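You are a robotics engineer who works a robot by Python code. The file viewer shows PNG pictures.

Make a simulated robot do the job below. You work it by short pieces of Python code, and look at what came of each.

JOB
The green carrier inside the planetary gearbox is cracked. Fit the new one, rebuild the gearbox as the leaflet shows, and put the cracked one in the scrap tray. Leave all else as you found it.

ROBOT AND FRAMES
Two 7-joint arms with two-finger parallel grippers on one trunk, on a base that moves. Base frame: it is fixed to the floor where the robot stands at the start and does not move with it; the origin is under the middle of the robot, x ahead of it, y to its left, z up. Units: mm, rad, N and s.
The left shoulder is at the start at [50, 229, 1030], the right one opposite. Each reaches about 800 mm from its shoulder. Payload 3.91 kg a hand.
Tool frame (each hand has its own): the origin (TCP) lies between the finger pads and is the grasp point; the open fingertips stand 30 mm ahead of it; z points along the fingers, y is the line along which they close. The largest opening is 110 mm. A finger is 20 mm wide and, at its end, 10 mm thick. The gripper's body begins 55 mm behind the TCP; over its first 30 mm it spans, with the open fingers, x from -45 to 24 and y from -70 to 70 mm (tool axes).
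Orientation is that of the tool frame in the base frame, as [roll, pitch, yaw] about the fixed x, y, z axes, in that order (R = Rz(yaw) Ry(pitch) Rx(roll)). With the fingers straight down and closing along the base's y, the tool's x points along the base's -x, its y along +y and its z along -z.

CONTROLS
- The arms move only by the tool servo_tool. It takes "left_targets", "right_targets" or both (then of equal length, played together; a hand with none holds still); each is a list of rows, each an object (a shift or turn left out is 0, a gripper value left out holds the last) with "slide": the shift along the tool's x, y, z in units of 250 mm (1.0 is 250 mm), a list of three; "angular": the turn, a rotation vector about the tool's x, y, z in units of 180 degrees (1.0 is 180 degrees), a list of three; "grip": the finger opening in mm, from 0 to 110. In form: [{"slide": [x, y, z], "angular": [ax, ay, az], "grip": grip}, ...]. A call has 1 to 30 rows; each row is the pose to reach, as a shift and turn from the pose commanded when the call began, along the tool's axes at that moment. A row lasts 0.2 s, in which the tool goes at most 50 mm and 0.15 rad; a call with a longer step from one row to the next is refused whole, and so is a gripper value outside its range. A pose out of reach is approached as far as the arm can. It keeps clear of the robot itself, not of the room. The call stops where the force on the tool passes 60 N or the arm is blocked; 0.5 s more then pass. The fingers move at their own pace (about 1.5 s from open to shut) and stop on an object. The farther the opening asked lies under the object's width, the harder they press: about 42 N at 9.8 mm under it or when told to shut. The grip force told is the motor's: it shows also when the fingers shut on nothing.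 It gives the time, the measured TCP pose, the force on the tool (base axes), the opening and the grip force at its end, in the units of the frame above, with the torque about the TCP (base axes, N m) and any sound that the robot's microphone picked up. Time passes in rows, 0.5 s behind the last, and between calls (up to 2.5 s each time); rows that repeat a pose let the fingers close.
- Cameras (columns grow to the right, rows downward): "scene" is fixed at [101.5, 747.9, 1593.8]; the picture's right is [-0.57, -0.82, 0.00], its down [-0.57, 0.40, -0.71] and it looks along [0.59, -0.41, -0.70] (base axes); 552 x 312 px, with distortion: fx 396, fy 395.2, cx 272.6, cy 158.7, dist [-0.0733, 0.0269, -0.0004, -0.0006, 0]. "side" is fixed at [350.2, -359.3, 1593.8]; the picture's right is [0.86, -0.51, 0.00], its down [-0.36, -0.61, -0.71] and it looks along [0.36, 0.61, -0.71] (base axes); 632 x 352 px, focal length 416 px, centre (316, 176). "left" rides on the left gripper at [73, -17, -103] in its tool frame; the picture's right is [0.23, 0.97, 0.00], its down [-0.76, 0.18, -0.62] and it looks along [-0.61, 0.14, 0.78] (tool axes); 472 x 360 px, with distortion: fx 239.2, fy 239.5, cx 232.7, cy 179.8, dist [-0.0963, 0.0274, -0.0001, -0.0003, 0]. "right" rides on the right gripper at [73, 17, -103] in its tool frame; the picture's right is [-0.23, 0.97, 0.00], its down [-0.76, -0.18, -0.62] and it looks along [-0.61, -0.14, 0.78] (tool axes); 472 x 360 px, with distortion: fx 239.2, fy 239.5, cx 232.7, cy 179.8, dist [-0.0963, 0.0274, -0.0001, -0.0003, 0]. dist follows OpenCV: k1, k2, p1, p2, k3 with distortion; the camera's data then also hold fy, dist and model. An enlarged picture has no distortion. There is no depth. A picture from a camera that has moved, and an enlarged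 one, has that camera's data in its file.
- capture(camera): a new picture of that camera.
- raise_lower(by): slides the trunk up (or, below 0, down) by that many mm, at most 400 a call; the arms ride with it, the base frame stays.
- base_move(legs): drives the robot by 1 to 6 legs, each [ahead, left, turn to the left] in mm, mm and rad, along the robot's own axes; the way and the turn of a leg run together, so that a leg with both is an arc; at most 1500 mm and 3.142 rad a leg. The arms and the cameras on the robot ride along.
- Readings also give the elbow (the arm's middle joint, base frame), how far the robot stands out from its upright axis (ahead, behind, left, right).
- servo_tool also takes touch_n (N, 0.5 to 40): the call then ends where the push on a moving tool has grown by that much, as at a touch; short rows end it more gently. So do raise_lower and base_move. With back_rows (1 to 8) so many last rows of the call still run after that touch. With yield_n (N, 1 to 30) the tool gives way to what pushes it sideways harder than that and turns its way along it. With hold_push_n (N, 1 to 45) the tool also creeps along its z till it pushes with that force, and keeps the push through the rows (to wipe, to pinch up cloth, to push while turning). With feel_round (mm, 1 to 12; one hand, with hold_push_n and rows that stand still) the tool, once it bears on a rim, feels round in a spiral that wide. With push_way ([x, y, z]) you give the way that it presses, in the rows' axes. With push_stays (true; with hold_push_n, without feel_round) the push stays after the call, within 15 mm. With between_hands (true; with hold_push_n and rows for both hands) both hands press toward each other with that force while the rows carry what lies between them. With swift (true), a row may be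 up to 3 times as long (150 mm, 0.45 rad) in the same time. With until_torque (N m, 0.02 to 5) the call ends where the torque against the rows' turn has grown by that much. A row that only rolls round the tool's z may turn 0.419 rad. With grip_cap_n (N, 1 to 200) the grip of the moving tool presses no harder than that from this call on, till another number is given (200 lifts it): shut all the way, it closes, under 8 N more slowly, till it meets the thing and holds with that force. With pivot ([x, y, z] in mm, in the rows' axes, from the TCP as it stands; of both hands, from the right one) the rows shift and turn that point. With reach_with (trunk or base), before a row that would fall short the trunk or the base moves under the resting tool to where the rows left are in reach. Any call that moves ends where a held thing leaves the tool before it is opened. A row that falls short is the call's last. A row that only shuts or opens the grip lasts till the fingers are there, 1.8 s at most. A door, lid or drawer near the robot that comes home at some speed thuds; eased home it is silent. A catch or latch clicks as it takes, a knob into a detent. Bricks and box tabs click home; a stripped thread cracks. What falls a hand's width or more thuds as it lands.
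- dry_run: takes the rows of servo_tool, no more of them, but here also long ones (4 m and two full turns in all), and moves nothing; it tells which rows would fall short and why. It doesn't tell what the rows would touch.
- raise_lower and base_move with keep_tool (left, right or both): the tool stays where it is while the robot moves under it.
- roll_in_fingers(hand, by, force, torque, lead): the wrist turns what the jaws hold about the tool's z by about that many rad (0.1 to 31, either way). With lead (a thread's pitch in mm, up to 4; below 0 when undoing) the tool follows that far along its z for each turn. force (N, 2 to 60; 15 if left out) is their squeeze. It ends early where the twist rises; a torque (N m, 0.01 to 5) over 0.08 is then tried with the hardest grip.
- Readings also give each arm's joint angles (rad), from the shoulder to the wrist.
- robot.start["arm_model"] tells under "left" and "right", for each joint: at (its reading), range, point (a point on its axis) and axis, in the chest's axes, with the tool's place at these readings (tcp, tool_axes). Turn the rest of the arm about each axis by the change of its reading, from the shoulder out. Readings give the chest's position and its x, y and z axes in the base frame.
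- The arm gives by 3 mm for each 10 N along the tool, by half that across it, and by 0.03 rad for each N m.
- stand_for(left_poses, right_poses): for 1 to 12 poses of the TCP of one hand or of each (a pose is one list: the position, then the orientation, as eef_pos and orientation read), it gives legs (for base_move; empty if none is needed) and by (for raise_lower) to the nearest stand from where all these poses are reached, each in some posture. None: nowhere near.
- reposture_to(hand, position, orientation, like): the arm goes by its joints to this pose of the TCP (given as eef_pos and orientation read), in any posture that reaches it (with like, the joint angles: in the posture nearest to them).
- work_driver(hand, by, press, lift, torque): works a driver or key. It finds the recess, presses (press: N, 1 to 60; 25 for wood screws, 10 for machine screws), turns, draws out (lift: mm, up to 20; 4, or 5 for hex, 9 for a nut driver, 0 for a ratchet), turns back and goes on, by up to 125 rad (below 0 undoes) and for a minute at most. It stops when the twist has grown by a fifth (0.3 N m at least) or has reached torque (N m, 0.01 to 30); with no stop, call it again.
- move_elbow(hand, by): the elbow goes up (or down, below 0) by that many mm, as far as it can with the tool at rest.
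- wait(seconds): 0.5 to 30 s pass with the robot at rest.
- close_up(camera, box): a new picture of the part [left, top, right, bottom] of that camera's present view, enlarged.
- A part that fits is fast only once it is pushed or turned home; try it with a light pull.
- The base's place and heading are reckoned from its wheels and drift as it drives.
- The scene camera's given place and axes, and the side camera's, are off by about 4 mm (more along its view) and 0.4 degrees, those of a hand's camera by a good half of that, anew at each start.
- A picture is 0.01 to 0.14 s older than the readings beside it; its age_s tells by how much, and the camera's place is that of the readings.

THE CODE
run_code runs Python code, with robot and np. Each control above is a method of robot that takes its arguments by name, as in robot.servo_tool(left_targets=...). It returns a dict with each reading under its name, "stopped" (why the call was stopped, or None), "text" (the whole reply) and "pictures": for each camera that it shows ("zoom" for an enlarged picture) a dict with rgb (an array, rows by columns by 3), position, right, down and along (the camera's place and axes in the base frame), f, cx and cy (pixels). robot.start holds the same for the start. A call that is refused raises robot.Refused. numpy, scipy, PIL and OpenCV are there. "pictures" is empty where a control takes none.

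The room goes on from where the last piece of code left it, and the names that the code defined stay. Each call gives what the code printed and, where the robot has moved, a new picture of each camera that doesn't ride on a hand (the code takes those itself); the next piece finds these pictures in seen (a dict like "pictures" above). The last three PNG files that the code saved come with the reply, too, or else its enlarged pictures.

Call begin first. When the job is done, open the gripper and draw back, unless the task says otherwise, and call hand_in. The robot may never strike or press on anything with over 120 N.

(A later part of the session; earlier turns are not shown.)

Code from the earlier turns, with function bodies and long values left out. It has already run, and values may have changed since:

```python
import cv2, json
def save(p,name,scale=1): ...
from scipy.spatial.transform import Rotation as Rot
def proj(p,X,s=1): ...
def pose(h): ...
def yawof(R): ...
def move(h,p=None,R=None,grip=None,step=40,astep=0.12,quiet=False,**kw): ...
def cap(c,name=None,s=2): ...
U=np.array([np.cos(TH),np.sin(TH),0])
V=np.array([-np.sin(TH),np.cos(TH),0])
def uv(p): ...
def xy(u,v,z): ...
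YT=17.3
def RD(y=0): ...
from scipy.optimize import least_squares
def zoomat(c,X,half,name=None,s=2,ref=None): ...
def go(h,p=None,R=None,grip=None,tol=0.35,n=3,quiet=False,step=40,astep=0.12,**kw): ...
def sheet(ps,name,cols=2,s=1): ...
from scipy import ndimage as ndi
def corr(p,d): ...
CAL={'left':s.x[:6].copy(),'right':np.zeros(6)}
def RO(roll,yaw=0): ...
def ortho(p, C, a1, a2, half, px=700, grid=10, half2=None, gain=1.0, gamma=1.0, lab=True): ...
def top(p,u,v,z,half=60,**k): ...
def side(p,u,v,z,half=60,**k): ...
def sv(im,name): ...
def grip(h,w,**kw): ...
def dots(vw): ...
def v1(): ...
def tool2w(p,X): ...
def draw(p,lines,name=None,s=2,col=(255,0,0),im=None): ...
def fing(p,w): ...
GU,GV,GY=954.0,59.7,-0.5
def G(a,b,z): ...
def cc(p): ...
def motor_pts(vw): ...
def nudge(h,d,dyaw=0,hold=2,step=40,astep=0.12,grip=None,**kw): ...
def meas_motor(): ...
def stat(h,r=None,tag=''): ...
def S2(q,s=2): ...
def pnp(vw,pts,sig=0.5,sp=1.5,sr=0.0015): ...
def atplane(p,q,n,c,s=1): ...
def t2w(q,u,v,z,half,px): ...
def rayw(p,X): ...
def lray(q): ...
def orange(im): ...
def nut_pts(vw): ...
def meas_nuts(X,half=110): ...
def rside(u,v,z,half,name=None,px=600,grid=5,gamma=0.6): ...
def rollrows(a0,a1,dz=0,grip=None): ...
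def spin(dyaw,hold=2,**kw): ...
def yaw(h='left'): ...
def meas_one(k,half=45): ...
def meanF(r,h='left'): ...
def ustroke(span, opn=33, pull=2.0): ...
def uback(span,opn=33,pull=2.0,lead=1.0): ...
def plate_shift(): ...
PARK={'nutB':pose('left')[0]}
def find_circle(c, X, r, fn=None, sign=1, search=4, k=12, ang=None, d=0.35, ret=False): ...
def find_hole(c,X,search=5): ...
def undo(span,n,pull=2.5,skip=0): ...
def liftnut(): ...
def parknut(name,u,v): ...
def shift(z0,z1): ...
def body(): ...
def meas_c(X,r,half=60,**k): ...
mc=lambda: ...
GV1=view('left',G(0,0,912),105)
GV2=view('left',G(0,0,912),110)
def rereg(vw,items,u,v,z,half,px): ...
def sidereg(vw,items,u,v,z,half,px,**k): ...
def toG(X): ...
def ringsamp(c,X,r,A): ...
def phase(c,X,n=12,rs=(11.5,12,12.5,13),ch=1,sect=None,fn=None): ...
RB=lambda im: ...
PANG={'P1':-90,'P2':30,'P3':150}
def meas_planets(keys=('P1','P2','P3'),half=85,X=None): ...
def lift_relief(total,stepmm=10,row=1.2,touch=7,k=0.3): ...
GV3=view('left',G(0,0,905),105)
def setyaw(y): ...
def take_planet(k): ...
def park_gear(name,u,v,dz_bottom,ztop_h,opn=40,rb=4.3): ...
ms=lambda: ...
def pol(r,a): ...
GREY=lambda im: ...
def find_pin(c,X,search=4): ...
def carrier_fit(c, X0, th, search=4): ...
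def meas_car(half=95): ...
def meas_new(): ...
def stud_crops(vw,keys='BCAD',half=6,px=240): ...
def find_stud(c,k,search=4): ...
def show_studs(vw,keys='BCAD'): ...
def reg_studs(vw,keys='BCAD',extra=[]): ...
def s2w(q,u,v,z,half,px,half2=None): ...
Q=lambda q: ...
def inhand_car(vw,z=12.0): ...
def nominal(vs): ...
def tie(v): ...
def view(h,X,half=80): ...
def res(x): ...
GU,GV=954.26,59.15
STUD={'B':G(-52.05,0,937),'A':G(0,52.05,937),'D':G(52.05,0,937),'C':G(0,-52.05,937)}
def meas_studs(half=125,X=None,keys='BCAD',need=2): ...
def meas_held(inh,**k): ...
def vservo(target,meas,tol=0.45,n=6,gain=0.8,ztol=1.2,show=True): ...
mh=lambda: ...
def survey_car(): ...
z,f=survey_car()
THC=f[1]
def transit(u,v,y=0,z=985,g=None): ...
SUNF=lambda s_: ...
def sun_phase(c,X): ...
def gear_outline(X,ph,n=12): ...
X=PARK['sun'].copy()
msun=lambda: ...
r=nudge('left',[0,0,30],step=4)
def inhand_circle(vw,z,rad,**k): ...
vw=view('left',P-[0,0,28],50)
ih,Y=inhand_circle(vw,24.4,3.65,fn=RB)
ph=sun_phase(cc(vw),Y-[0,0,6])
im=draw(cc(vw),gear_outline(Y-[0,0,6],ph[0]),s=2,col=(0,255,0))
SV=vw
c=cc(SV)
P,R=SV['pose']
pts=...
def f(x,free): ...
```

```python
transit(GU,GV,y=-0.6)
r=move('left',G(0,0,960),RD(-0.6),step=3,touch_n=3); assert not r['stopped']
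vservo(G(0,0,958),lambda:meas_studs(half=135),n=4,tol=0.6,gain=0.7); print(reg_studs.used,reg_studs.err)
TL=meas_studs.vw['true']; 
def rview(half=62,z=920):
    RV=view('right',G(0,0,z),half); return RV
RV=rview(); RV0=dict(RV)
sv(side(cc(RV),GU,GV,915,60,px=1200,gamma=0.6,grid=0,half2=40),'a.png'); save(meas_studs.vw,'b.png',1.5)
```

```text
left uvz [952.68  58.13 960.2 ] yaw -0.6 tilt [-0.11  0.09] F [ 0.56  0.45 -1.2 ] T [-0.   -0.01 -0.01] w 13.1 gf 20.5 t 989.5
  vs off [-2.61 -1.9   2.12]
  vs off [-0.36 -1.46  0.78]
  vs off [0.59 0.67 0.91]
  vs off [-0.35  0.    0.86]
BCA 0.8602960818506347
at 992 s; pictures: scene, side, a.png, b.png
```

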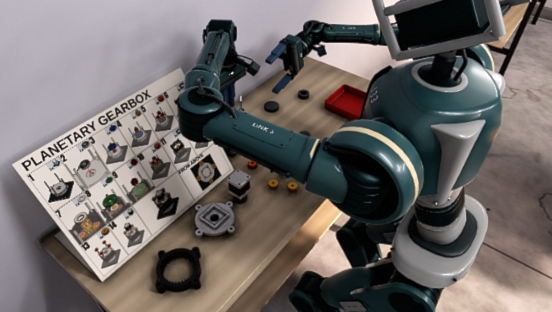

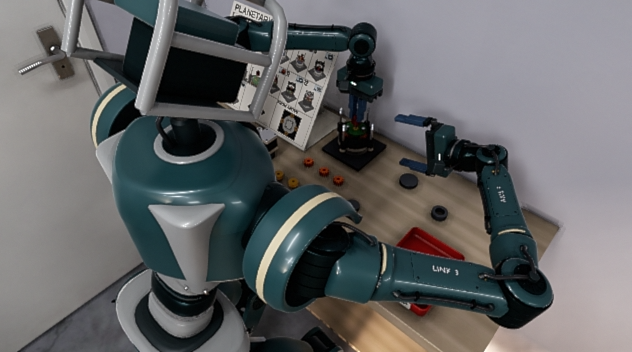

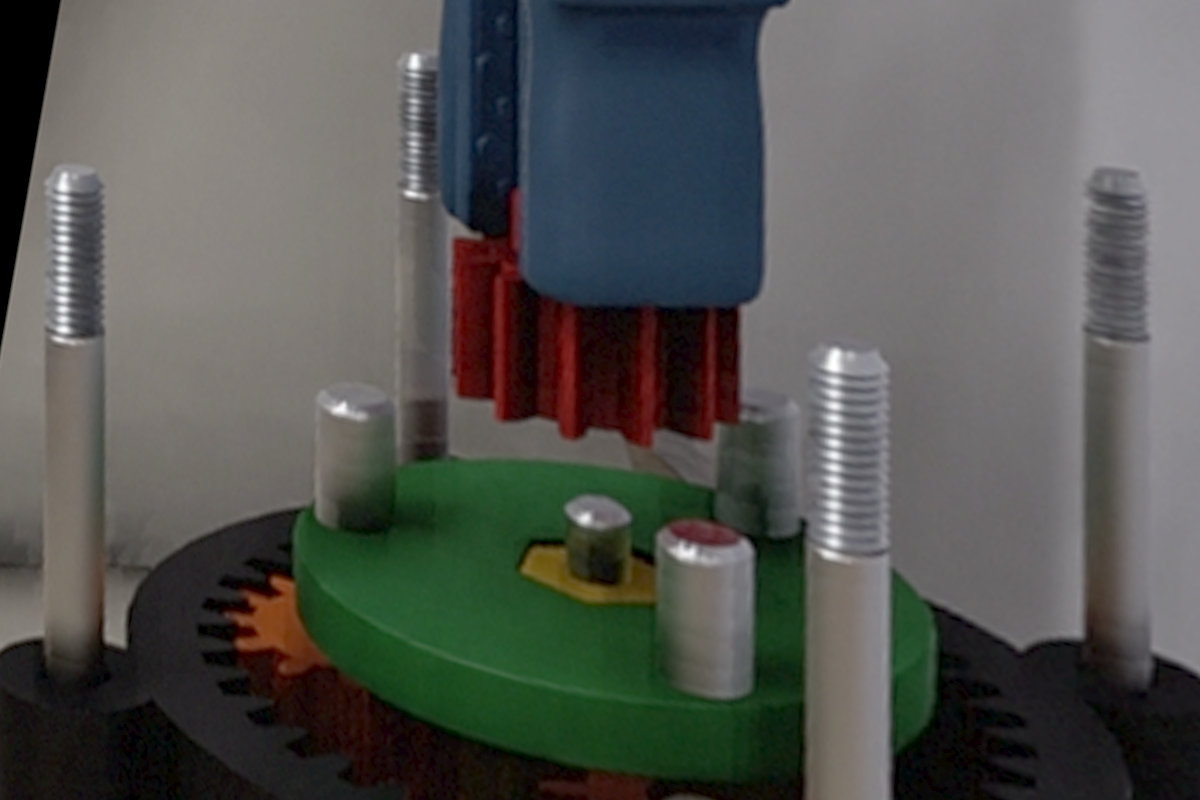

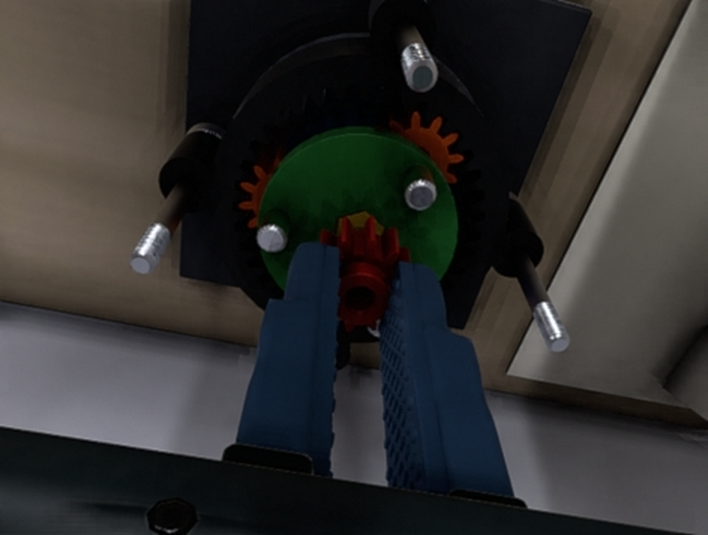

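```python
INH=np.array([-0.2,0.14,44.8])
mh=lambda: meas_held(INH,half=135)
vservo(G(0,0,905.3),mh,n=9,tol=0.35,ztol=0.8,gain=0.7)
r=nudge('left',[0,0,-4.5],step=0.5,touch_n=3); stat('left',r); print(toG(mh()[0]))
if not r['stopped']:
    r=nudge('left',[0,0,-7],step=0.5,touch_n=4); stat('left',r); print(toG(mh()[0]))
rside(GU,GV,905,30,'a.png');
```

```text
vs off [-0.24  0.25  8.76]
  vs off [ 0.76 -0.32  1.82]
  vs off [0.2  0.48 0.69]
  vs off [0.09 0.54 0.81]
  vs off [0.15 0.49 0.81]
  vs off [ 0.02  0.17 -0.76]
 left uvz [953.94  58.78 947.1 ] yaw -0.6 tilt [-0.11  0.09] F [-0.2   0.38  0.4 ] T [ 0.03 -0.04  0.02] w 13.1 gf 20.4 t 997.7
   >> stopped in row 8 (left hand): touch
[ -0.66  -0.41 902.08]
at 998 s; pictures: scene, side, a.png
```

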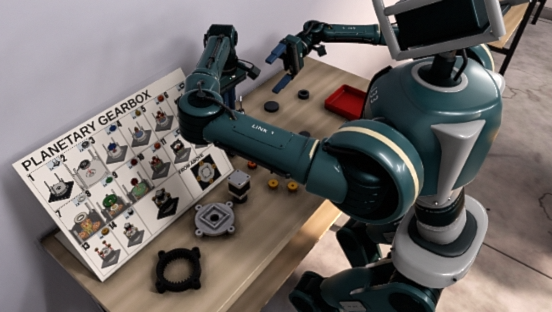

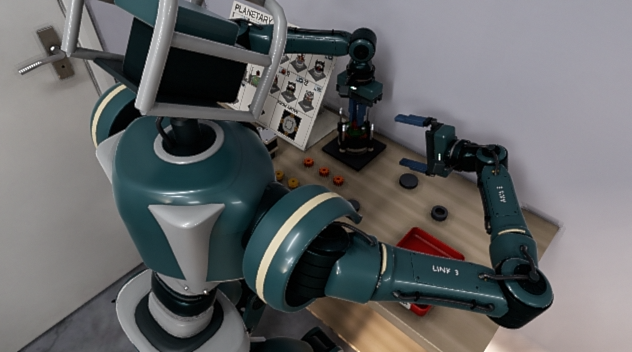

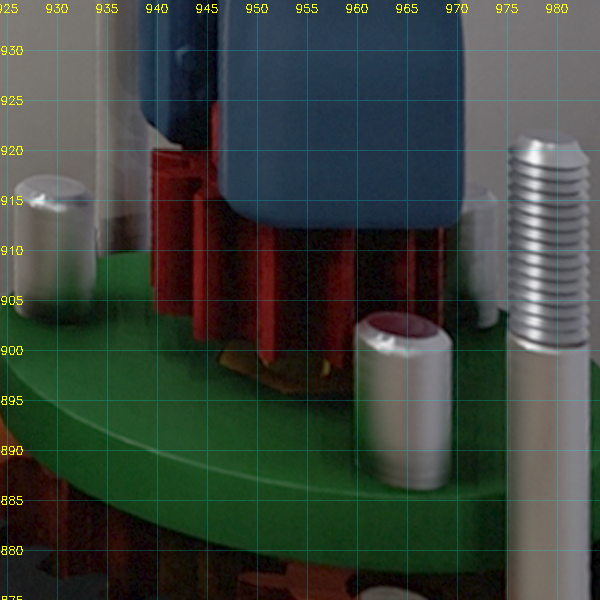

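```python
r=nudge('left',U*0.6+V*0.4); stat('left',r); print(toG(mh()[0]))
r=nudge('left',[0,0,-7],step=0.5,touch_n=4); stat('left',r); print(toG(mh()[0]))
rside(GU,GV,905,30,'a.png');
```

```text
left uvz [953.38  59.69 947.3 ] yaw -0.7 tilt [-0.11  0.09] F [ 0.1  -0.28 -0.26] T [0.03 0.02 0.03] w 13.1 gf 20.6 t 998.3
[ -0.49   0.94 901.95]
 left uvz [953.83  59.44 943.2 ] yaw -0.6 tilt [0.   0.09] F [0.8  0.07 3.72] T [ 0.   -0.05  0.02] w 13.1 gf 20.1 t 1001.9
   >> stopped in row 16 (left hand): touch
[ -1.1    0.42 897.24]
at 1002 s; pictures: scene, side, a.png
```

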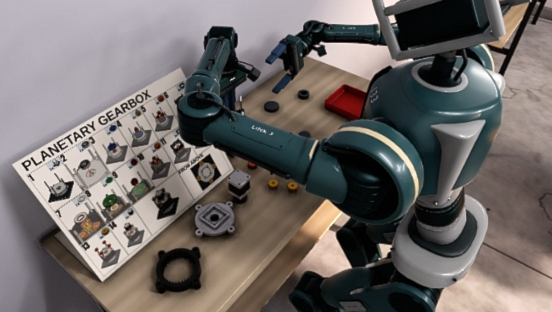

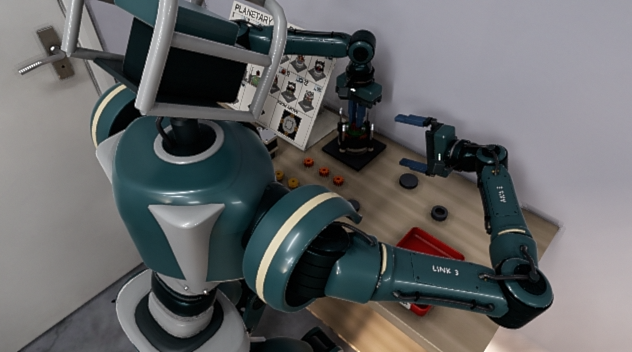

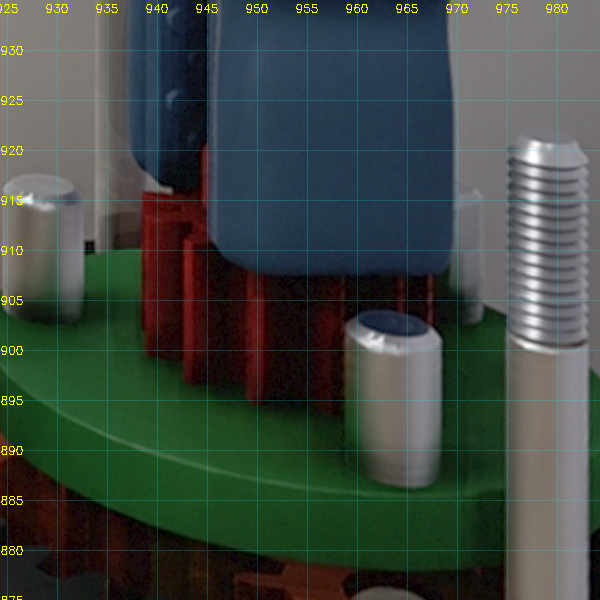

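```python
nudge('left',[0,0,1.0])
for i in range(5):
    o=toG(mh()[0]); print(o)
    if np.hypot(o[0],o[1])<0.45: break
    nudge('left',(-U*o[0]-V*o[1])*0.55)
r=grip('left',22); nudge('left',[0,0,35],step=4)
go('left',G(15,0,985),RD(0),n=0,grip=100,quiet=True)
def survey(keys=()):
    vw=view('left',G(0,0,920),110); reg_studs(vw); print('studs',reg_studs.used,round(reg_studs.err,2))
    z=view('left',G(0,0,910),62); z['e']=vw['e']; c=cc(z); out={}
    Y=find_circle(c,G(0,0,917.2),8.0,fn=lambda im: im[...,0],sign=0,search=2.5); Y2=find_circle(c,G(0,0,917.2),3.65,fn=RB,search=2.5)
    ph=sun_phase(c,Y2-[0,0,6]); print('sun',toG(Y2),round(find_circle.s,2),'phase %.1f q %.2f'%ph); out['sun']=(Y2,ph[0])
    L=gear_outline(Y2-[0,0,6],ph[0])
    for k,a in PANG.items():
        X=G(0,0,911.1)+pol(24,THC+a-30)
        if k in keys:
            Y=find_circle(c,X,4.3,fn=RB,search=3); ph=phase(c,Y); print(k,toG(Y),round(find_circle.s,2),'phase %.1f q %.2f'%ph); out[k]=(Y,ph[0]); L+=gear_outline(Y,ph[0])
        else:
            X[2]=910.5; Y,s_=find_pin(c,X); print(k,'pin',toG(Y),round(s_,2)); out[k]=(Y,None)
    Z=np.array([uv(out[k][0])[0]+1j*uv(out[k][0])[1] for k in PANG]); A=24*np.exp(1j*np.radians(np.array(list(PANG.values()))-30))
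    m,t=np.linalg.lstsq(np.c_[A,np.ones(3)],Z,rcond=None)[0]; out['th']=np.degrees(np.angle(m)); print('carrier th %.2f scale %.3f centre'%(out['th'],abs(m)),toG(xy(t.real,t.imag,0))[:2])
    im=draw(c,L,s=2,col=(0,255,255)); survey.im=(255*(im/255.)**0.6).astype(np.uint8); survey.z=z
    return out
SU=survey(); sv(survey.im,'a.png')
```

```text
[ -0.55  -0.39 898.21]
[ -1.07   0.27 898.2 ]
[  0.33   0.24 898.24]
studs BCAD 0.95
sun [ -0.16  -0.44 917.2 ] 1.28 phase 29.2 q 0.67
P1 pin [ -0.27 -24.7  910.5 ] 1.3
P2 pin [ 20.36  11.33 910.5 ] 1.3
P3 pin [-21.25  11.26 910.5 ] 1.3
carrier th 29.68 scale 1.000 centre [-0.39 -0.7 ]
at 1009 s; pictures: scene, side, a.png
```

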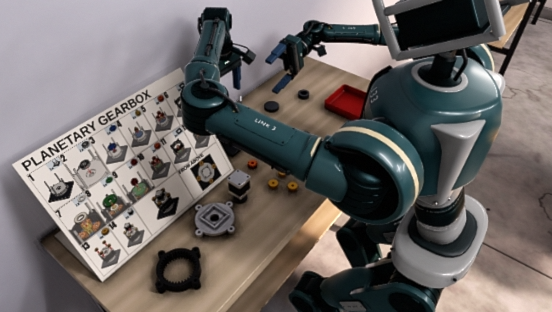

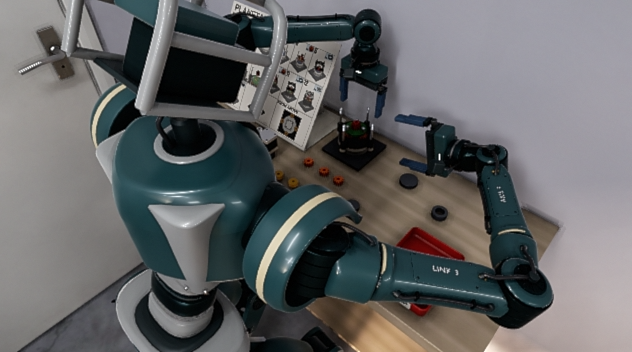

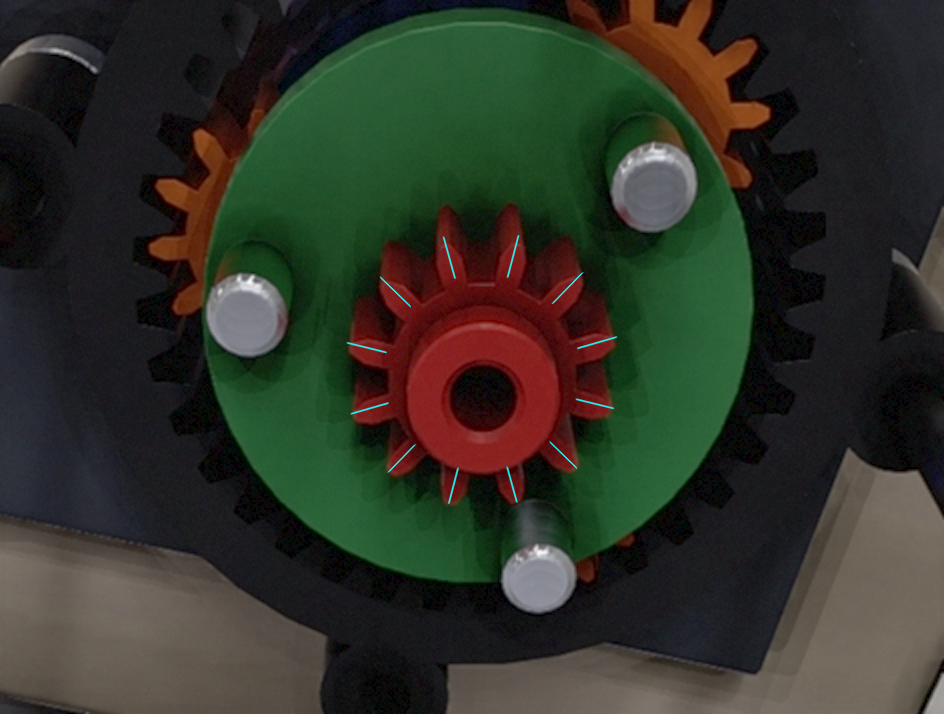

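```python
from scipy.optimize import minimize
# mean tooth outline from the opened gearbox
GV1.pop('e',None); reg_studs(GV1); c=cc(GV1); print(reg_studs.used,reg_studs.err)
acc=[]; rr=np.arange(7,15.5,0.05); aa=np.arange(-15,15.01,0.25)
for k,a in PANG.items():
    Y=find_circle(c,G(0,0,911.6)+pol(24,a+GY),4.3,fn=RB,search=3); ph=phase(c,Y)[0]; print(k,toG(Y),ph)
    for i in range(12):
        A=np.radians(ph+30*i+aa); Pn=Y+rr[:,None,None]*(np.cos(A)[None,:,None]*U+np.sin(A)[None,:,None]*V)
        q=proj(c,Pn.reshape(-1,3)); acc.append(ndi.map_coordinates(c['rgb'][...,1].astype(float),[q[:,1],q[:,0]],order=1).reshape(len(rr),-1))
M=np.median(acc,0); M=(M+M[:,::-1])/2; thr=(np.median(M[:10])+np.percentile(M,10))/2
prof=np.array([rr[np.argmax(M[:,j]<thr)] for j in range(len(aa))]); print(prof[::4])
cont=max(cv2.findContours((M>thr).astype(np.uint8),cv2.RETR_EXTERNAL,cv2.CHAIN_APPROX_NONE)[0],key=len)[:,0]
cont=[(aa[j],rr[i]) for j,i in cont if i>5 and 2<j<len(aa)-3]; cont=np.array(sorted(cont,key=lambda t:(t[0],t[1]*np.sign(-t[0]))))
pxy=np.c_[cont[:,1]*np.cos(np.radians(cont[:,0])),cont[:,1]*np.sin(np.radians(cont[:,0]))]; pxy=ndi.gaussian_filter1d(pxy,4,axis=0,mode='nearest')
sarc=np.r_[0,np.cumsum(np.linalg.norm(np.diff(pxy,axis=0),axis=1))]; si=np.linspace(0.1,sarc[-1]-0.1,28)
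TP=np.interp(si,sarc,pxy[:,0])+1j*np.interp(si,sarc,pxy[:,1]); TN=np.gradient(TP); TN=-1j*TN/abs(TN)
GP=np.concatenate([TP*np.exp(1j*np.radians(30*i)) for i in range(12)]+[4.3*np.exp(1j*np.linspace(0,6.28,50))]); GN=np.concatenate([TN*np.exp(1j*np.radians(30*i)) for i in range(12)]+[-np.exp(1j*np.linspace(0,6.28,50))])
def gear_fit(c,X,ph,ch=0):
    g=ndi.gaussian_filter(np.sqrt(np.maximum(c['rgb'][...,0].astype(float)-0.7*c['rgb'][...,2],0)+4),0.8)
    def cost(x):
        e=np.exp(1j*np.radians(x[3])); C=X+U*x[0]+V*x[1]; o=np.array(c['position']); C=C+(C-o)*x[2]/(C[2]-o[2])
        v=[]
        for d in (-0.3,0.3):
            Z=(GP+d*GN)*e; q=proj(c,C+Z.real[:,None]*U+Z.imag[:,None]*V); v.append(ndi.map_coordinates(g,[q[:,1],q[:,0]],order=1,mode='nearest'))
        cost.C=C; return -np.tanh((v[0]-v[1])/2.5).mean()
    best=min((minimize(cost,[0,0,z0,ph],method='Nelder-Mead',options=dict(initial_simplex=np.array([0,0,z0,ph])+np.r_[np.zeros((1,4)),np.diag([.3,.3,1.5,1.])],xatol=0.01,fatol=1e-5)) for z0 in (-2,2)),key=lambda s_:s_.fun)
    cost(best.x); return cost.C,best.x[3],-best.fun
for v in (GV1,GV2,GV3):
    reg_studs(v); c=cc(v)
    for k,a in PANG.items():
        Y=find_circle(c,G(0,0,911.6)+pol(24,a+GY),4.3,fn=RB,search=3); C,ph,q=gear_fit(c,Y,14.6); print(reg_studs.used,k,toG(C),round(ph,2),round(q,2))
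```

```text
BCAD 0.7585327591335442
P1 [  0.06 -24.1  911.6 ] 14.759246571713964
P2 [ 20.64  12.02 911.6 ] 14.7455183392875
P3 [-20.84  11.9  911.6 ] 14.652171033948036
[ 9.55  9.55  9.55  9.55  9.55  9.55  9.55  9.65 10.45 12.05 12.5  12.9  13.3  13.55 13.65 13.65 13.65 13.55 13.3  12.9  12.5  12.05 10.45  9.65  9.55  9.55
  9.55  9.55  9.55  9.55  9.55]
BCAD P1 [ -1.04 -23.91 915.42] 14.67 0.84
BCAD P2 [ 19.23  11.45 915.25] 14.71 0.78
BCAD P3 [-21.39  11.47 914.44] 14.76 0.85
BCAD P1 [ -0.72 -24.77 914.77] 14.61 0.83
BCAD P2 [ 19.46  10.42 915.21] 14.63 0.73
BCAD P3 [-21.3   10.44 915.  ] 14.67 0.8
BCA P1 [ -1.35 -24.01 915.45] 14.66 0.81
BCA P2 [ 19.34  11.57 914.29] 14.71 0.75
BCA P3 [-21.81  11.29 915.09] 14.84 0.8
at 1009 s; pictures: none, as the robot has not moved
```

```python
ZT=819.6
def pick_planet(name):
    X=PARK[name].copy(); X[2]=ZT+14
    transit(*uv(X)[:2],g=38)
    go('left',np.r_[X[:2],885],RD(0),n=0,step=20,quiet=True)
    m=lambda: meas_c(X,4.3,half=50,fn=RB,search=5)
    vservo(np.r_[X[:2],868],m,n=3,tol=0.8,gain=0.8,ztol=2,show=False)
    c=cc(meas_c.vw); ph=gear_fit(c,find_circle(c,X,4.3,fn=RB,search=5),15)[1]; print('phase on bench',ph)
    setyaw(ph-15)
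    zs=[]
    def m2():
        t=m(); return t
    vservo(np.r_[X[:2],852],m2,n=6,tol=0.5,gain=0.7,ztol=0.9)
    z0=meas_c.vw['pose'][0][2]
    r=grip('left',0,grip_cap_n=22); stat('left',r)
    P,R=pose('left'); z1=view('left',X,50)['pose'][0][2]
    zt=(z0+z1)/2-X[2]
    nudge('left',[0,0,30],step=4)
    P,R=pose('left'); vw=view('left',P-[0,0,zt],50); ih,Y=inhand_circle(vw,zt,4.3,fn=RB); sc=find_circle.s
    ph=gear_fit(cc(vw),Y,15+yaw())[1]-(yawof(vw['pose'][1])-YT)
    print('in hand',ih,round(sc,2),'phase',ph); pick_planet.vw=vw
    return ih+[0,0,14],ph
def hover_planet(k,ih,iph,SU):
    Xp=SU[k][0].copy(); thc=SU['th']-30; ths=(SU['sun'][1]+15)%30-15
    want=0.5*((15+2*thc-ths)+(15-2*thc+3*GY)); 
    mism=(15+2*thc-ths)-(15-2*thc+3*GY)
    if abs(mism)>3: want=15+2*thc-ths-np.sign(mism)*1.5
    y={'P1':90,'P2':30,'P3':-30}[k]+want-iph; print('want',want,'mismatch',mism,'yaw',y)
    transit(GU,GV,y=y)
    Rt=RD(y); off=Rt@ih
    go('left',np.r_[Xp[:2],945]-off,Rt,n=0,step=10,quiet=True)
    return Xp
IH,IPH=pick_planet('P3')
XP=hover_planet('P3',IH,IPH,SU)
mh=lambda: meas_held(IH,half=150,X=(XP+G(0,0,930))/2)
vservo(np.r_[XP[:2],921],mh,n=5,tol=0.5,gain=0.7); print(reg_studs.used,reg_studs.err)
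q=uv(XP); sheet([rside(q[0],q[1],918,25,grid=2),meas_studs.vw],'a.png')
```

```text
phase on bench 15.317581820706847
  vs off [ 0.01  0.04 15.79]
  vs off [0.8  0.11 5.24]
  vs off [0.75 0.17 0.49]
  vs off [ 0.19 -0.4   0.54]
 left uvz [826.8  113.99 851.8 ] yaw 0.5 tilt [-0.17 -0.04] F [0.07 0.09 0.02] T [-0.02 -0.    0.  ] w 25.5 gf 18.7 t 1021.2
in hand [-0.18 -0.22 18.89] 1.21 phase 15.230582161551947
want 14.649564272473278 mismatch 1.0241162517141476 yaw -30.58101788907867
  vs off [ 1.6   0.18 25.33]
  vs off [0.59 0.05 5.19]
  vs off [0.04 0.87 2.79]
  vs off [-0.08 -0.48  0.58]
BCA 0.549450992608655
at 1033 s; pictures: scene, side, a.png
```

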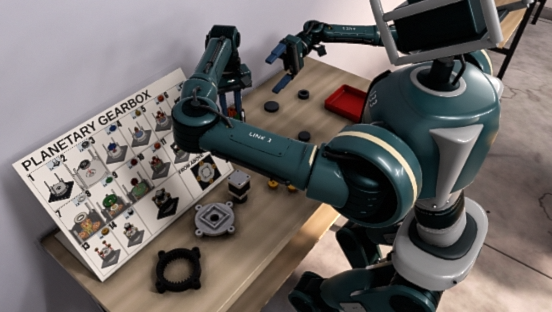

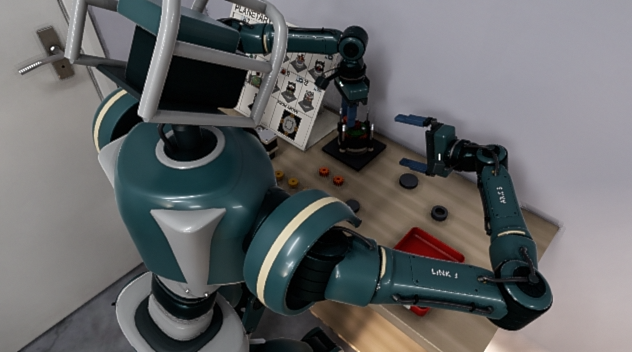

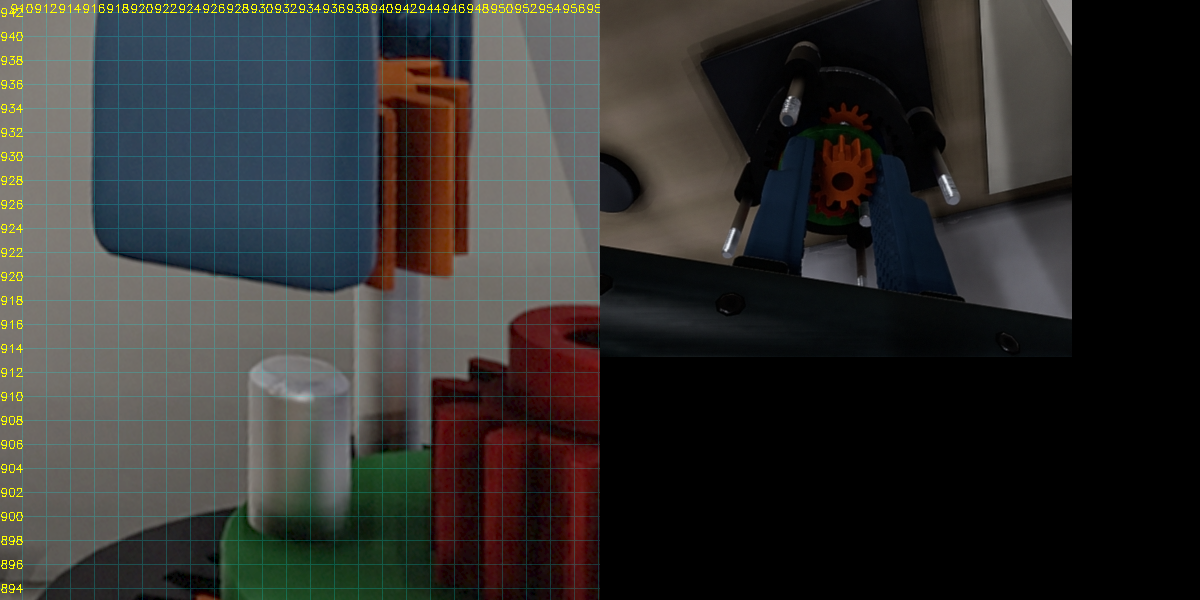

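```python
def insert(Xp,mh,z_hover,z_seat,tol=0.4,touch=3,tries=5,first=5):
    vservo(np.r_[Xp[:2],z_hover],mh,n=8,tol=tol,ztol=0.9,gain=0.7,show=False)
    p=mh()[0]; print('start',uv(p-Xp)[:2],p[2])
    for t in range(tries+3):
        o=p-Xp; o[2]=0
        dz=min(first if p[2]>z_hover-3 else 12,p[2]-z_seat+3.5)
        r=nudge('left',-0.5*o*(np.linalg.norm(o)>0.35)+[0,0,-dz],step=0.5,touch_n=touch)
        p=mh()[0]; print('  ->',uv(p-Xp)[:2],'z %.2f'%p[2],'F',meanF(r),'touch' if r['stopped'] else '',[l for l in r['text'].split('\n') if l.startswith('heard')])
        if p[2]<z_seat+1.0 and r['stopped']: return True
        if p[2]<z_seat-1.5: return True
        if r['stopped']:
            tries-=1
            if tries<=0: return False
            o=p-Xp; o[2]=0; nudge('left',-0.7*o+[0,0,0.3]); p=mh()[0]
    return False
ok=insert(XP,mh,913,897.2); print(ok)
sheet([rside(q[0],q[1],908,25,grid=2),view('left',XP,60)],'a.png')
```

```text
start [-0.65  0.44] 913.4741179806706
  -> [ 0.43 -0.15] z 906.93 F [0.3  0.16 0.04]  []
  -> [0.99 0.07] z 897.48 F [ 0.29 -0.41  0.7 ] touch []
True
at 1047 s; pictures: scene, side, a.png
```

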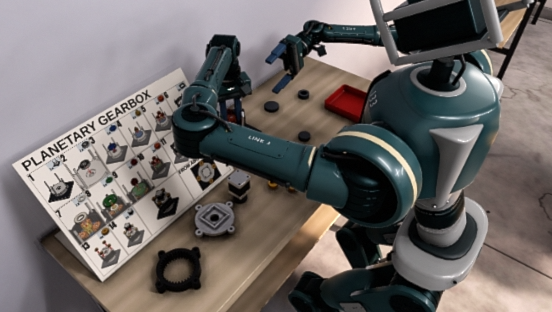

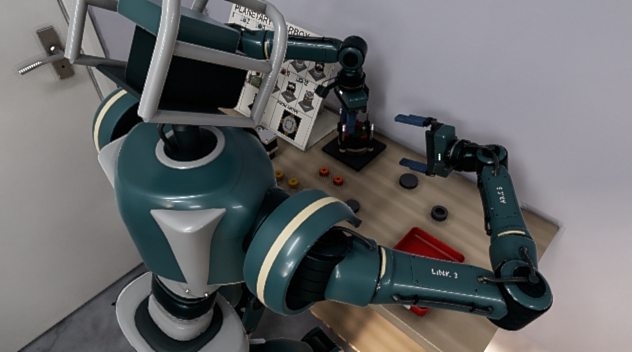

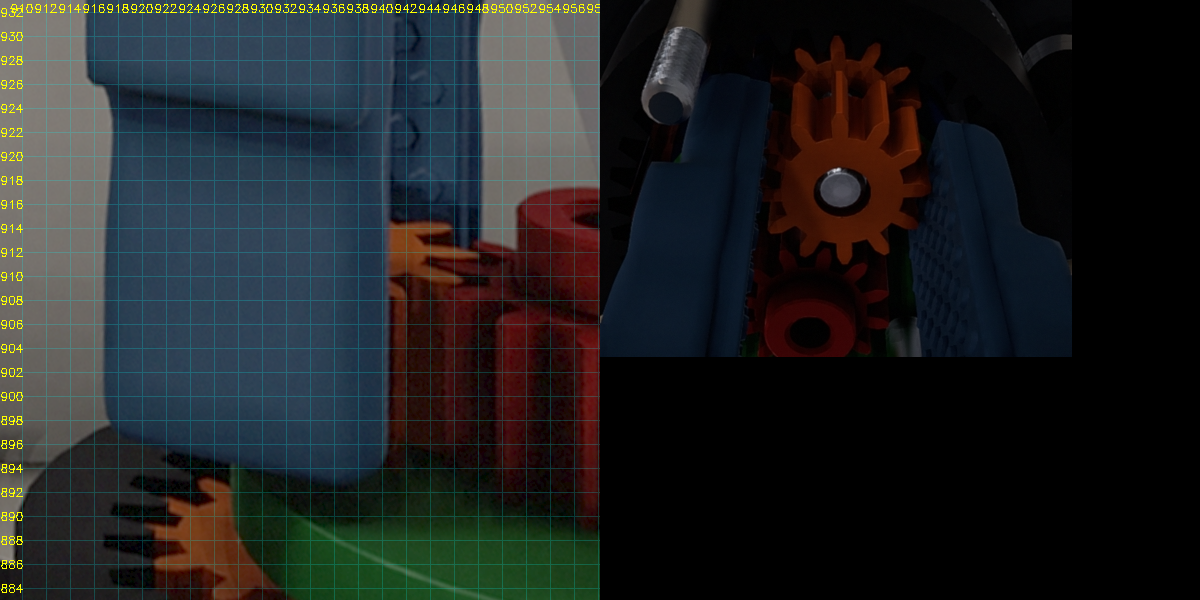

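```python
def release_and_survey(keys,opn=35):
    grip('left',opn); nudge('left',[0,0,22],step=3); nudge('left',[0,0,30],step=8)
    go('left',G(0,0,985),None,n=0,quiet=True); setyaw(0)
    go('left',G(15,0,985),RD(0),n=0,grip=100,quiet=True); grip('left',100)
    return survey(keys)
SU=release_and_survey(['P3']); THC=SU['th']; i1=survey.im
IH,IPH=pick_planet('P2')
XP=hover_planet('P2',IH,IPH,SU)
mh=lambda: meas_held(IH,half=150,X=(XP+G(0,0,930))/2)
vservo(np.r_[XP[:2],921],mh,n=4,tol=0.6,gain=0.75,show=False); print(reg_studs.used,reg_studs.err)
ok=insert(XP,mh,913,897.2); print(ok)
q=uv(XP); sheet([cv2.resize(i1,None,fx=.6,fy=.6,interpolation=cv2.INTER_AREA),view('left',XP,60)],'a.png')
```

```text
studs BCD 0.44
sun [  0.49  -0.84 917.2 ] 1.28 phase 0.3 q 0.57
P1 pin [  0.93 -24.85 910.5 ] 1.3
P2 pin [ 21.08  11.37 910.5 ] 1.3
P3 [-20.21  11.27 911.1 ] 1.3 phase 14.7 q 0.63
carrier th 29.96 scale 0.999 centre [ 0.6  -0.73]
phase on bench 15.226062852062002
  vs off [ 0.13 -0.65 17.16]
  vs off [ 0.64 -0.48  3.61]
  vs off [-0.55  0.11  3.21]
  vs off [-0.08  0.25  0.21]
 left uvz [826.22  60.33 852.2 ] yaw 0.4 tilt [-0.    0.03] F [-0.22  0.12 -0.03] T [0.   0.01 0.01] w 25.6 gf 19.9 t 1065.7
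in hand [-0.18 -0.18 18.55] 1.09 phase 14.94560772971412
want 14.099117435314568 mismatch 1.0513954931060976 yaw 29.15350970560045
BCA 0.9976258121649835
start [-0.34 -0.8 ] 913.491068073143
  -> [-0.05 -0.4 ] z 908.48 F [ 0.12  0.55 -0.05]  []
  -> [0.68 0.32] z 897.29 F [0.13 0.37 1.34]  []
  -> [ 0.87 -0.36] z 897.38 F [ 0.7  -0.11  0.5 ] touch []
True
at 1092 s; pictures: scene, side, a.png
```

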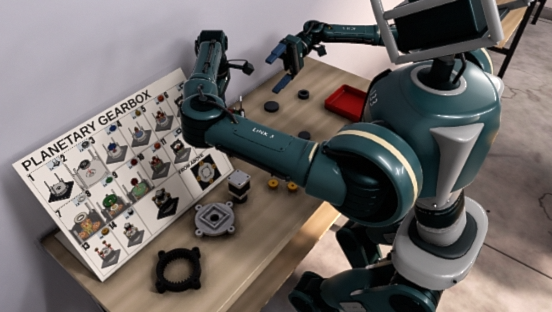

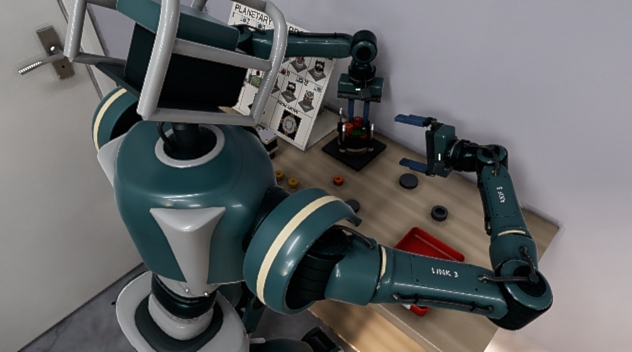

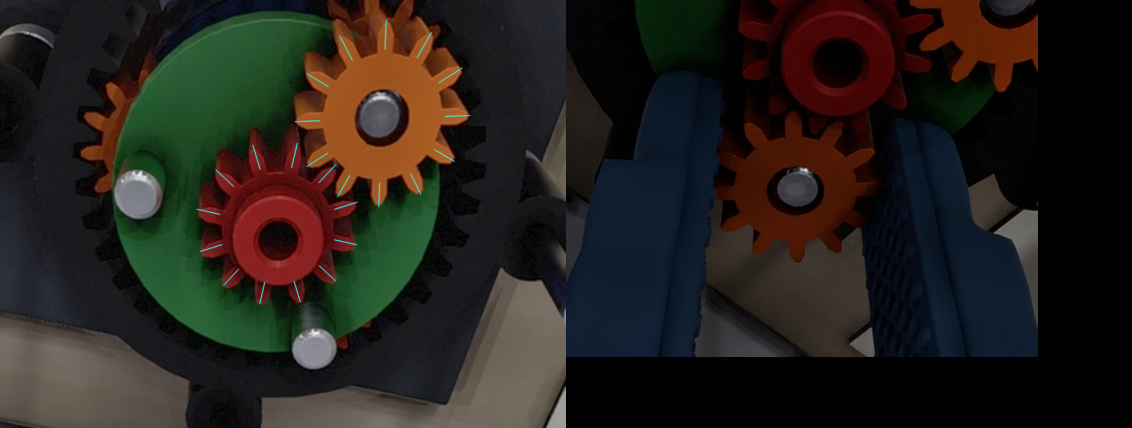

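```python
SU=release_and_survey(['P3','P2']); THC=SU['th']; i1=survey.im
IH,IPH=pick_planet('P1')
XP=hover_planet('P1',IH,IPH,SU)
mh=lambda: meas_held(IH,half=165,X=(XP+G(0,0,930))/2)
vservo(np.r_[XP[:2],921],mh,n=4,tol=0.6,gain=0.75,show=False); print(reg_studs.used,reg_studs.err)
ok=insert(XP,mh,913,897.2); print(ok)
q=uv(XP); sheet([cv2.resize(i1,None,fx=.6,fy=.6,interpolation=cv2.INTER_AREA),view('left',XP,60)],'a.png')
```

```text
studs BCAD 0.54
sun [  0.65  -0.91 917.2 ] 1.27 phase 0.3 q 0.53
P1 pin [  1.02 -24.85 910.5 ] 1.3
P2 [ 22.   11.  911.1] 1.3 phase 14.1 q 0.46
P3 [-19.74  11.34 911.1 ] 1.3 phase 14.3 q 0.62
carrier th 29.18 scale 1.002 centre [ 1.09 -0.84]
phase on bench 14.423618464251891
  vs off [-0.64 -0.89 15.48]
  vs off [-0.63 -0.75  5.28]
  vs off [0.27 0.25 2.13]
  vs off [ 0.21 -0.11 -0.02]
 left uvz [825.51   9.97 852.  ] yaw -0.6 tilt [-0.23 -0.15] F [0.11 0.07 0.04] T [-0.03 -0.01  0.01] w 25.6 gf 20.1 t 1112.1
in hand [ 0.1  -0.26 18.38] 1.16 phase 14.86477132488551
want 14.112759634135177 mismatch -2.0616134599422136 yaw 89.24798830924966
CD 0.10175163108988272
Traceback (most recent call last):
  File "code85", line 13, in vservo
    tp,tR=meas(); d=np.array(target)-tp
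          ~~~~^^
  File "code98", line 5, in <lambda>
    mh=lambda: meas_held(IH,half=165,X=(XP+G(0,0,930))/2)
               ~~~~~~~~~^^^^^^^^^^^^^^^^^^^^^^^^^^^^^^^^^
  File "code85", line 10, in meas_held
    P,R=meas_studs(**k); return P+R@inh,R
        ~~~~~~~~~~^^^^^
  File "code85", line 7, in meas_studs
    assert t is not None and len(reg_studs.used)>=need, reg_studs.used
           ^^^^^^^^^^^^^^^^^^^^^^^^^^^^^^^^^^^^^^^^^^^
AssertionError: C
at 1125 s; pictures: scene, side, 1418_zoom.png, 1420_zoom.png, 1423_zoom.png
```

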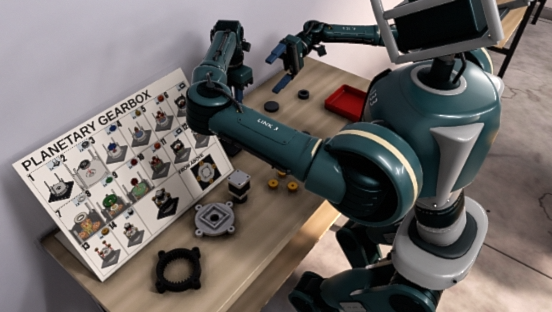

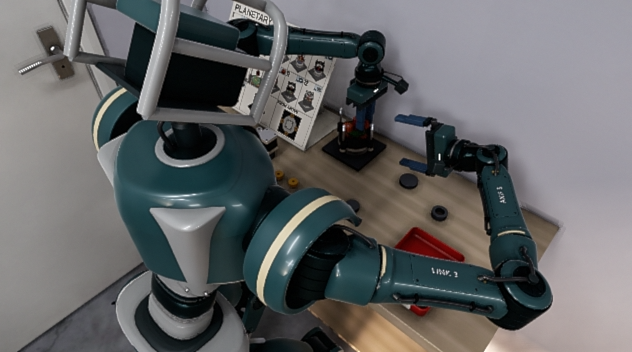

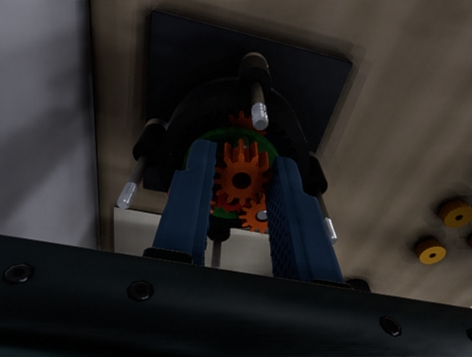

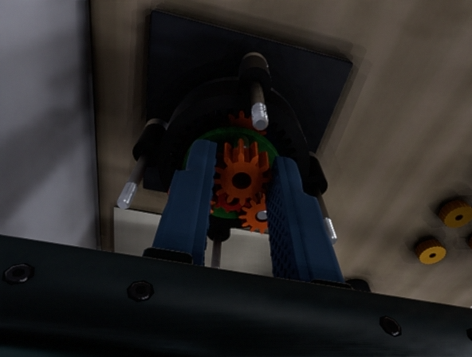

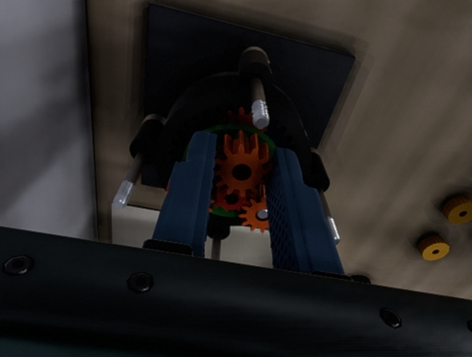

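```python
def meas_multi(keys='BCAD',need=2,extra=None,thr=0.5):
    ref=cap('left'); ref['pose']=pose('left'); ref['hand']='left'; tie(ref); c0=cc(ref); H,W=ref['rgb'].shape[:2]; pts=[]; used=''
    for k in keys:
        q=proj(c0,STUD[k])[0]
        if not(5<q[0]<W-5 and 5<q[1]<H-5): continue
        z=zoomat('left',STUD[k],40,ref=c0); z['pose']=pose('left'); z['hand']='left'; tie(z)
        Y,s_=find_stud(cc(z),k)
        if s_>thr: pts.append((STUD[k],proj(c0,Y)[0])); used+=k
    for X,fn in (extra or []):
        z=zoomat('left',X,40,ref=c0); z['pose']=pose('left'); z['hand']='left'; tie(z)
        Y=fn(cc(z),X)
        if Y is not None: pts.append((X,proj(c0,Y)[0])); used+='x'
    meas_multi.used=used; assert len(pts)>=need,used
    t,err=pnp(ref,pts,sig=0.2); meas_multi.err=err; meas_multi.ref=ref
    return t
def bore(c,X):
    Y=find_circle(c,X,4.3,fn=RB,search=3.5); return Y if find_circle.s>0.9 else None
def held(inh,**k):
    P,R=meas_multi(**k); return P+R@inh,R
mh=lambda: held(IH,keys='CD',extra=[(SU['P2'][0],bore)])
p=mh()[0]; print(uv(p-XP),p[2],meas_multi.used,meas_multi.err)
mh=lambda: held(IH,keys='CD',need=1)
ok=insert(XP,mh,913,897.2); print(ok,meas_multi.used)
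q=uv(XP); sheet([rside(q[0],q[1],908,25,grid=2),view('left',XP,60)],'a.png')
```

```text
[ 0.02 -0.05  4.91] 915.4131311554983 CD 0.23499108144144998
start [ 1.56 -1.07] 912.669997379461
  -> [0.7  1.53] z 909.06 F [-0.12 -0.45  0.2 ]  []
  -> [0.51 1.57] z 908.08 F [-0.12 -0.38  0.3 ] touch []
  -> [ 0.17 -1.12] z 897.39 F [0.88 0.46 0.5 ] touch []
True CD
at 1141 s; pictures: scene, side, a.png
```

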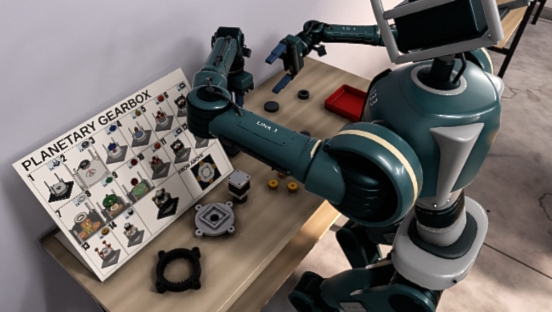

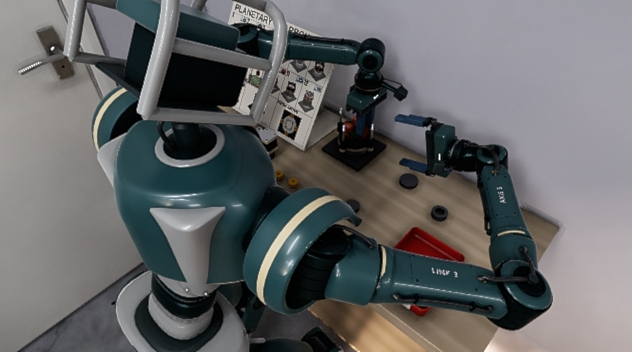

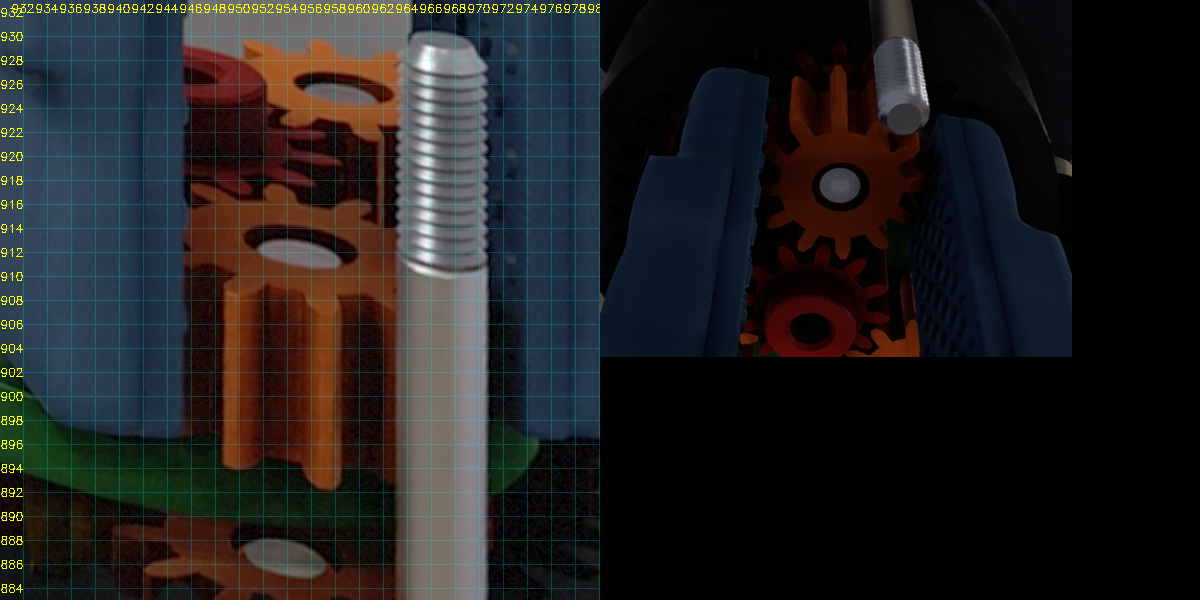

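```python
SU=release_and_survey(['P3','P2','P1']); THC=SU['th']
def ring_mismatch(SU):
    out={}
    for k,a in PANG.items():
        g=toG(SU[k][0]); al=np.degrees(np.arctan2(g[1],g[0])); rad=np.hypot(g[0],g[1]); ph=SU[k][1]-GY
        d=al-a; m=((ph-(15-2*d))+15)%30-15
        out[k]=(round(m,2),round(np.radians(m)*12,2),round(rad,2))
    return out
print(ring_mismatch(SU))
sv(survey.im,'a.png'); rside(GU,GV,905,45,'b.png',px=800);
```

```text
studs BCD 0.39
sun [  0.25  -0.8  917.2 ] 1.27 phase 2.2 q 0.48
P1 [  1.29 -25.05 911.1 ] 1.3 phase 14.1 q 0.64
P2 [ 21.2   11.43 911.1 ] 1.3 phase 15.4 q 0.49
P3 [-20.49  10.86 911.1 ] 1.3 phase 15.5 q 0.63
carrier th 30.63 scale 1.004 centre [ 0.67 -0.92]
{'P1': (np.float64(5.52), np.float64(1.16), np.float64(25.08)), 'P2': (np.float64(-2.47), np.float64(-0.52), np.float64(24.08)), 'P3': (np.float64(5.12), np.float64(1.07), np.float64(23.19))}
at 1149 s; pictures: scene, side, a.png, b.png
```

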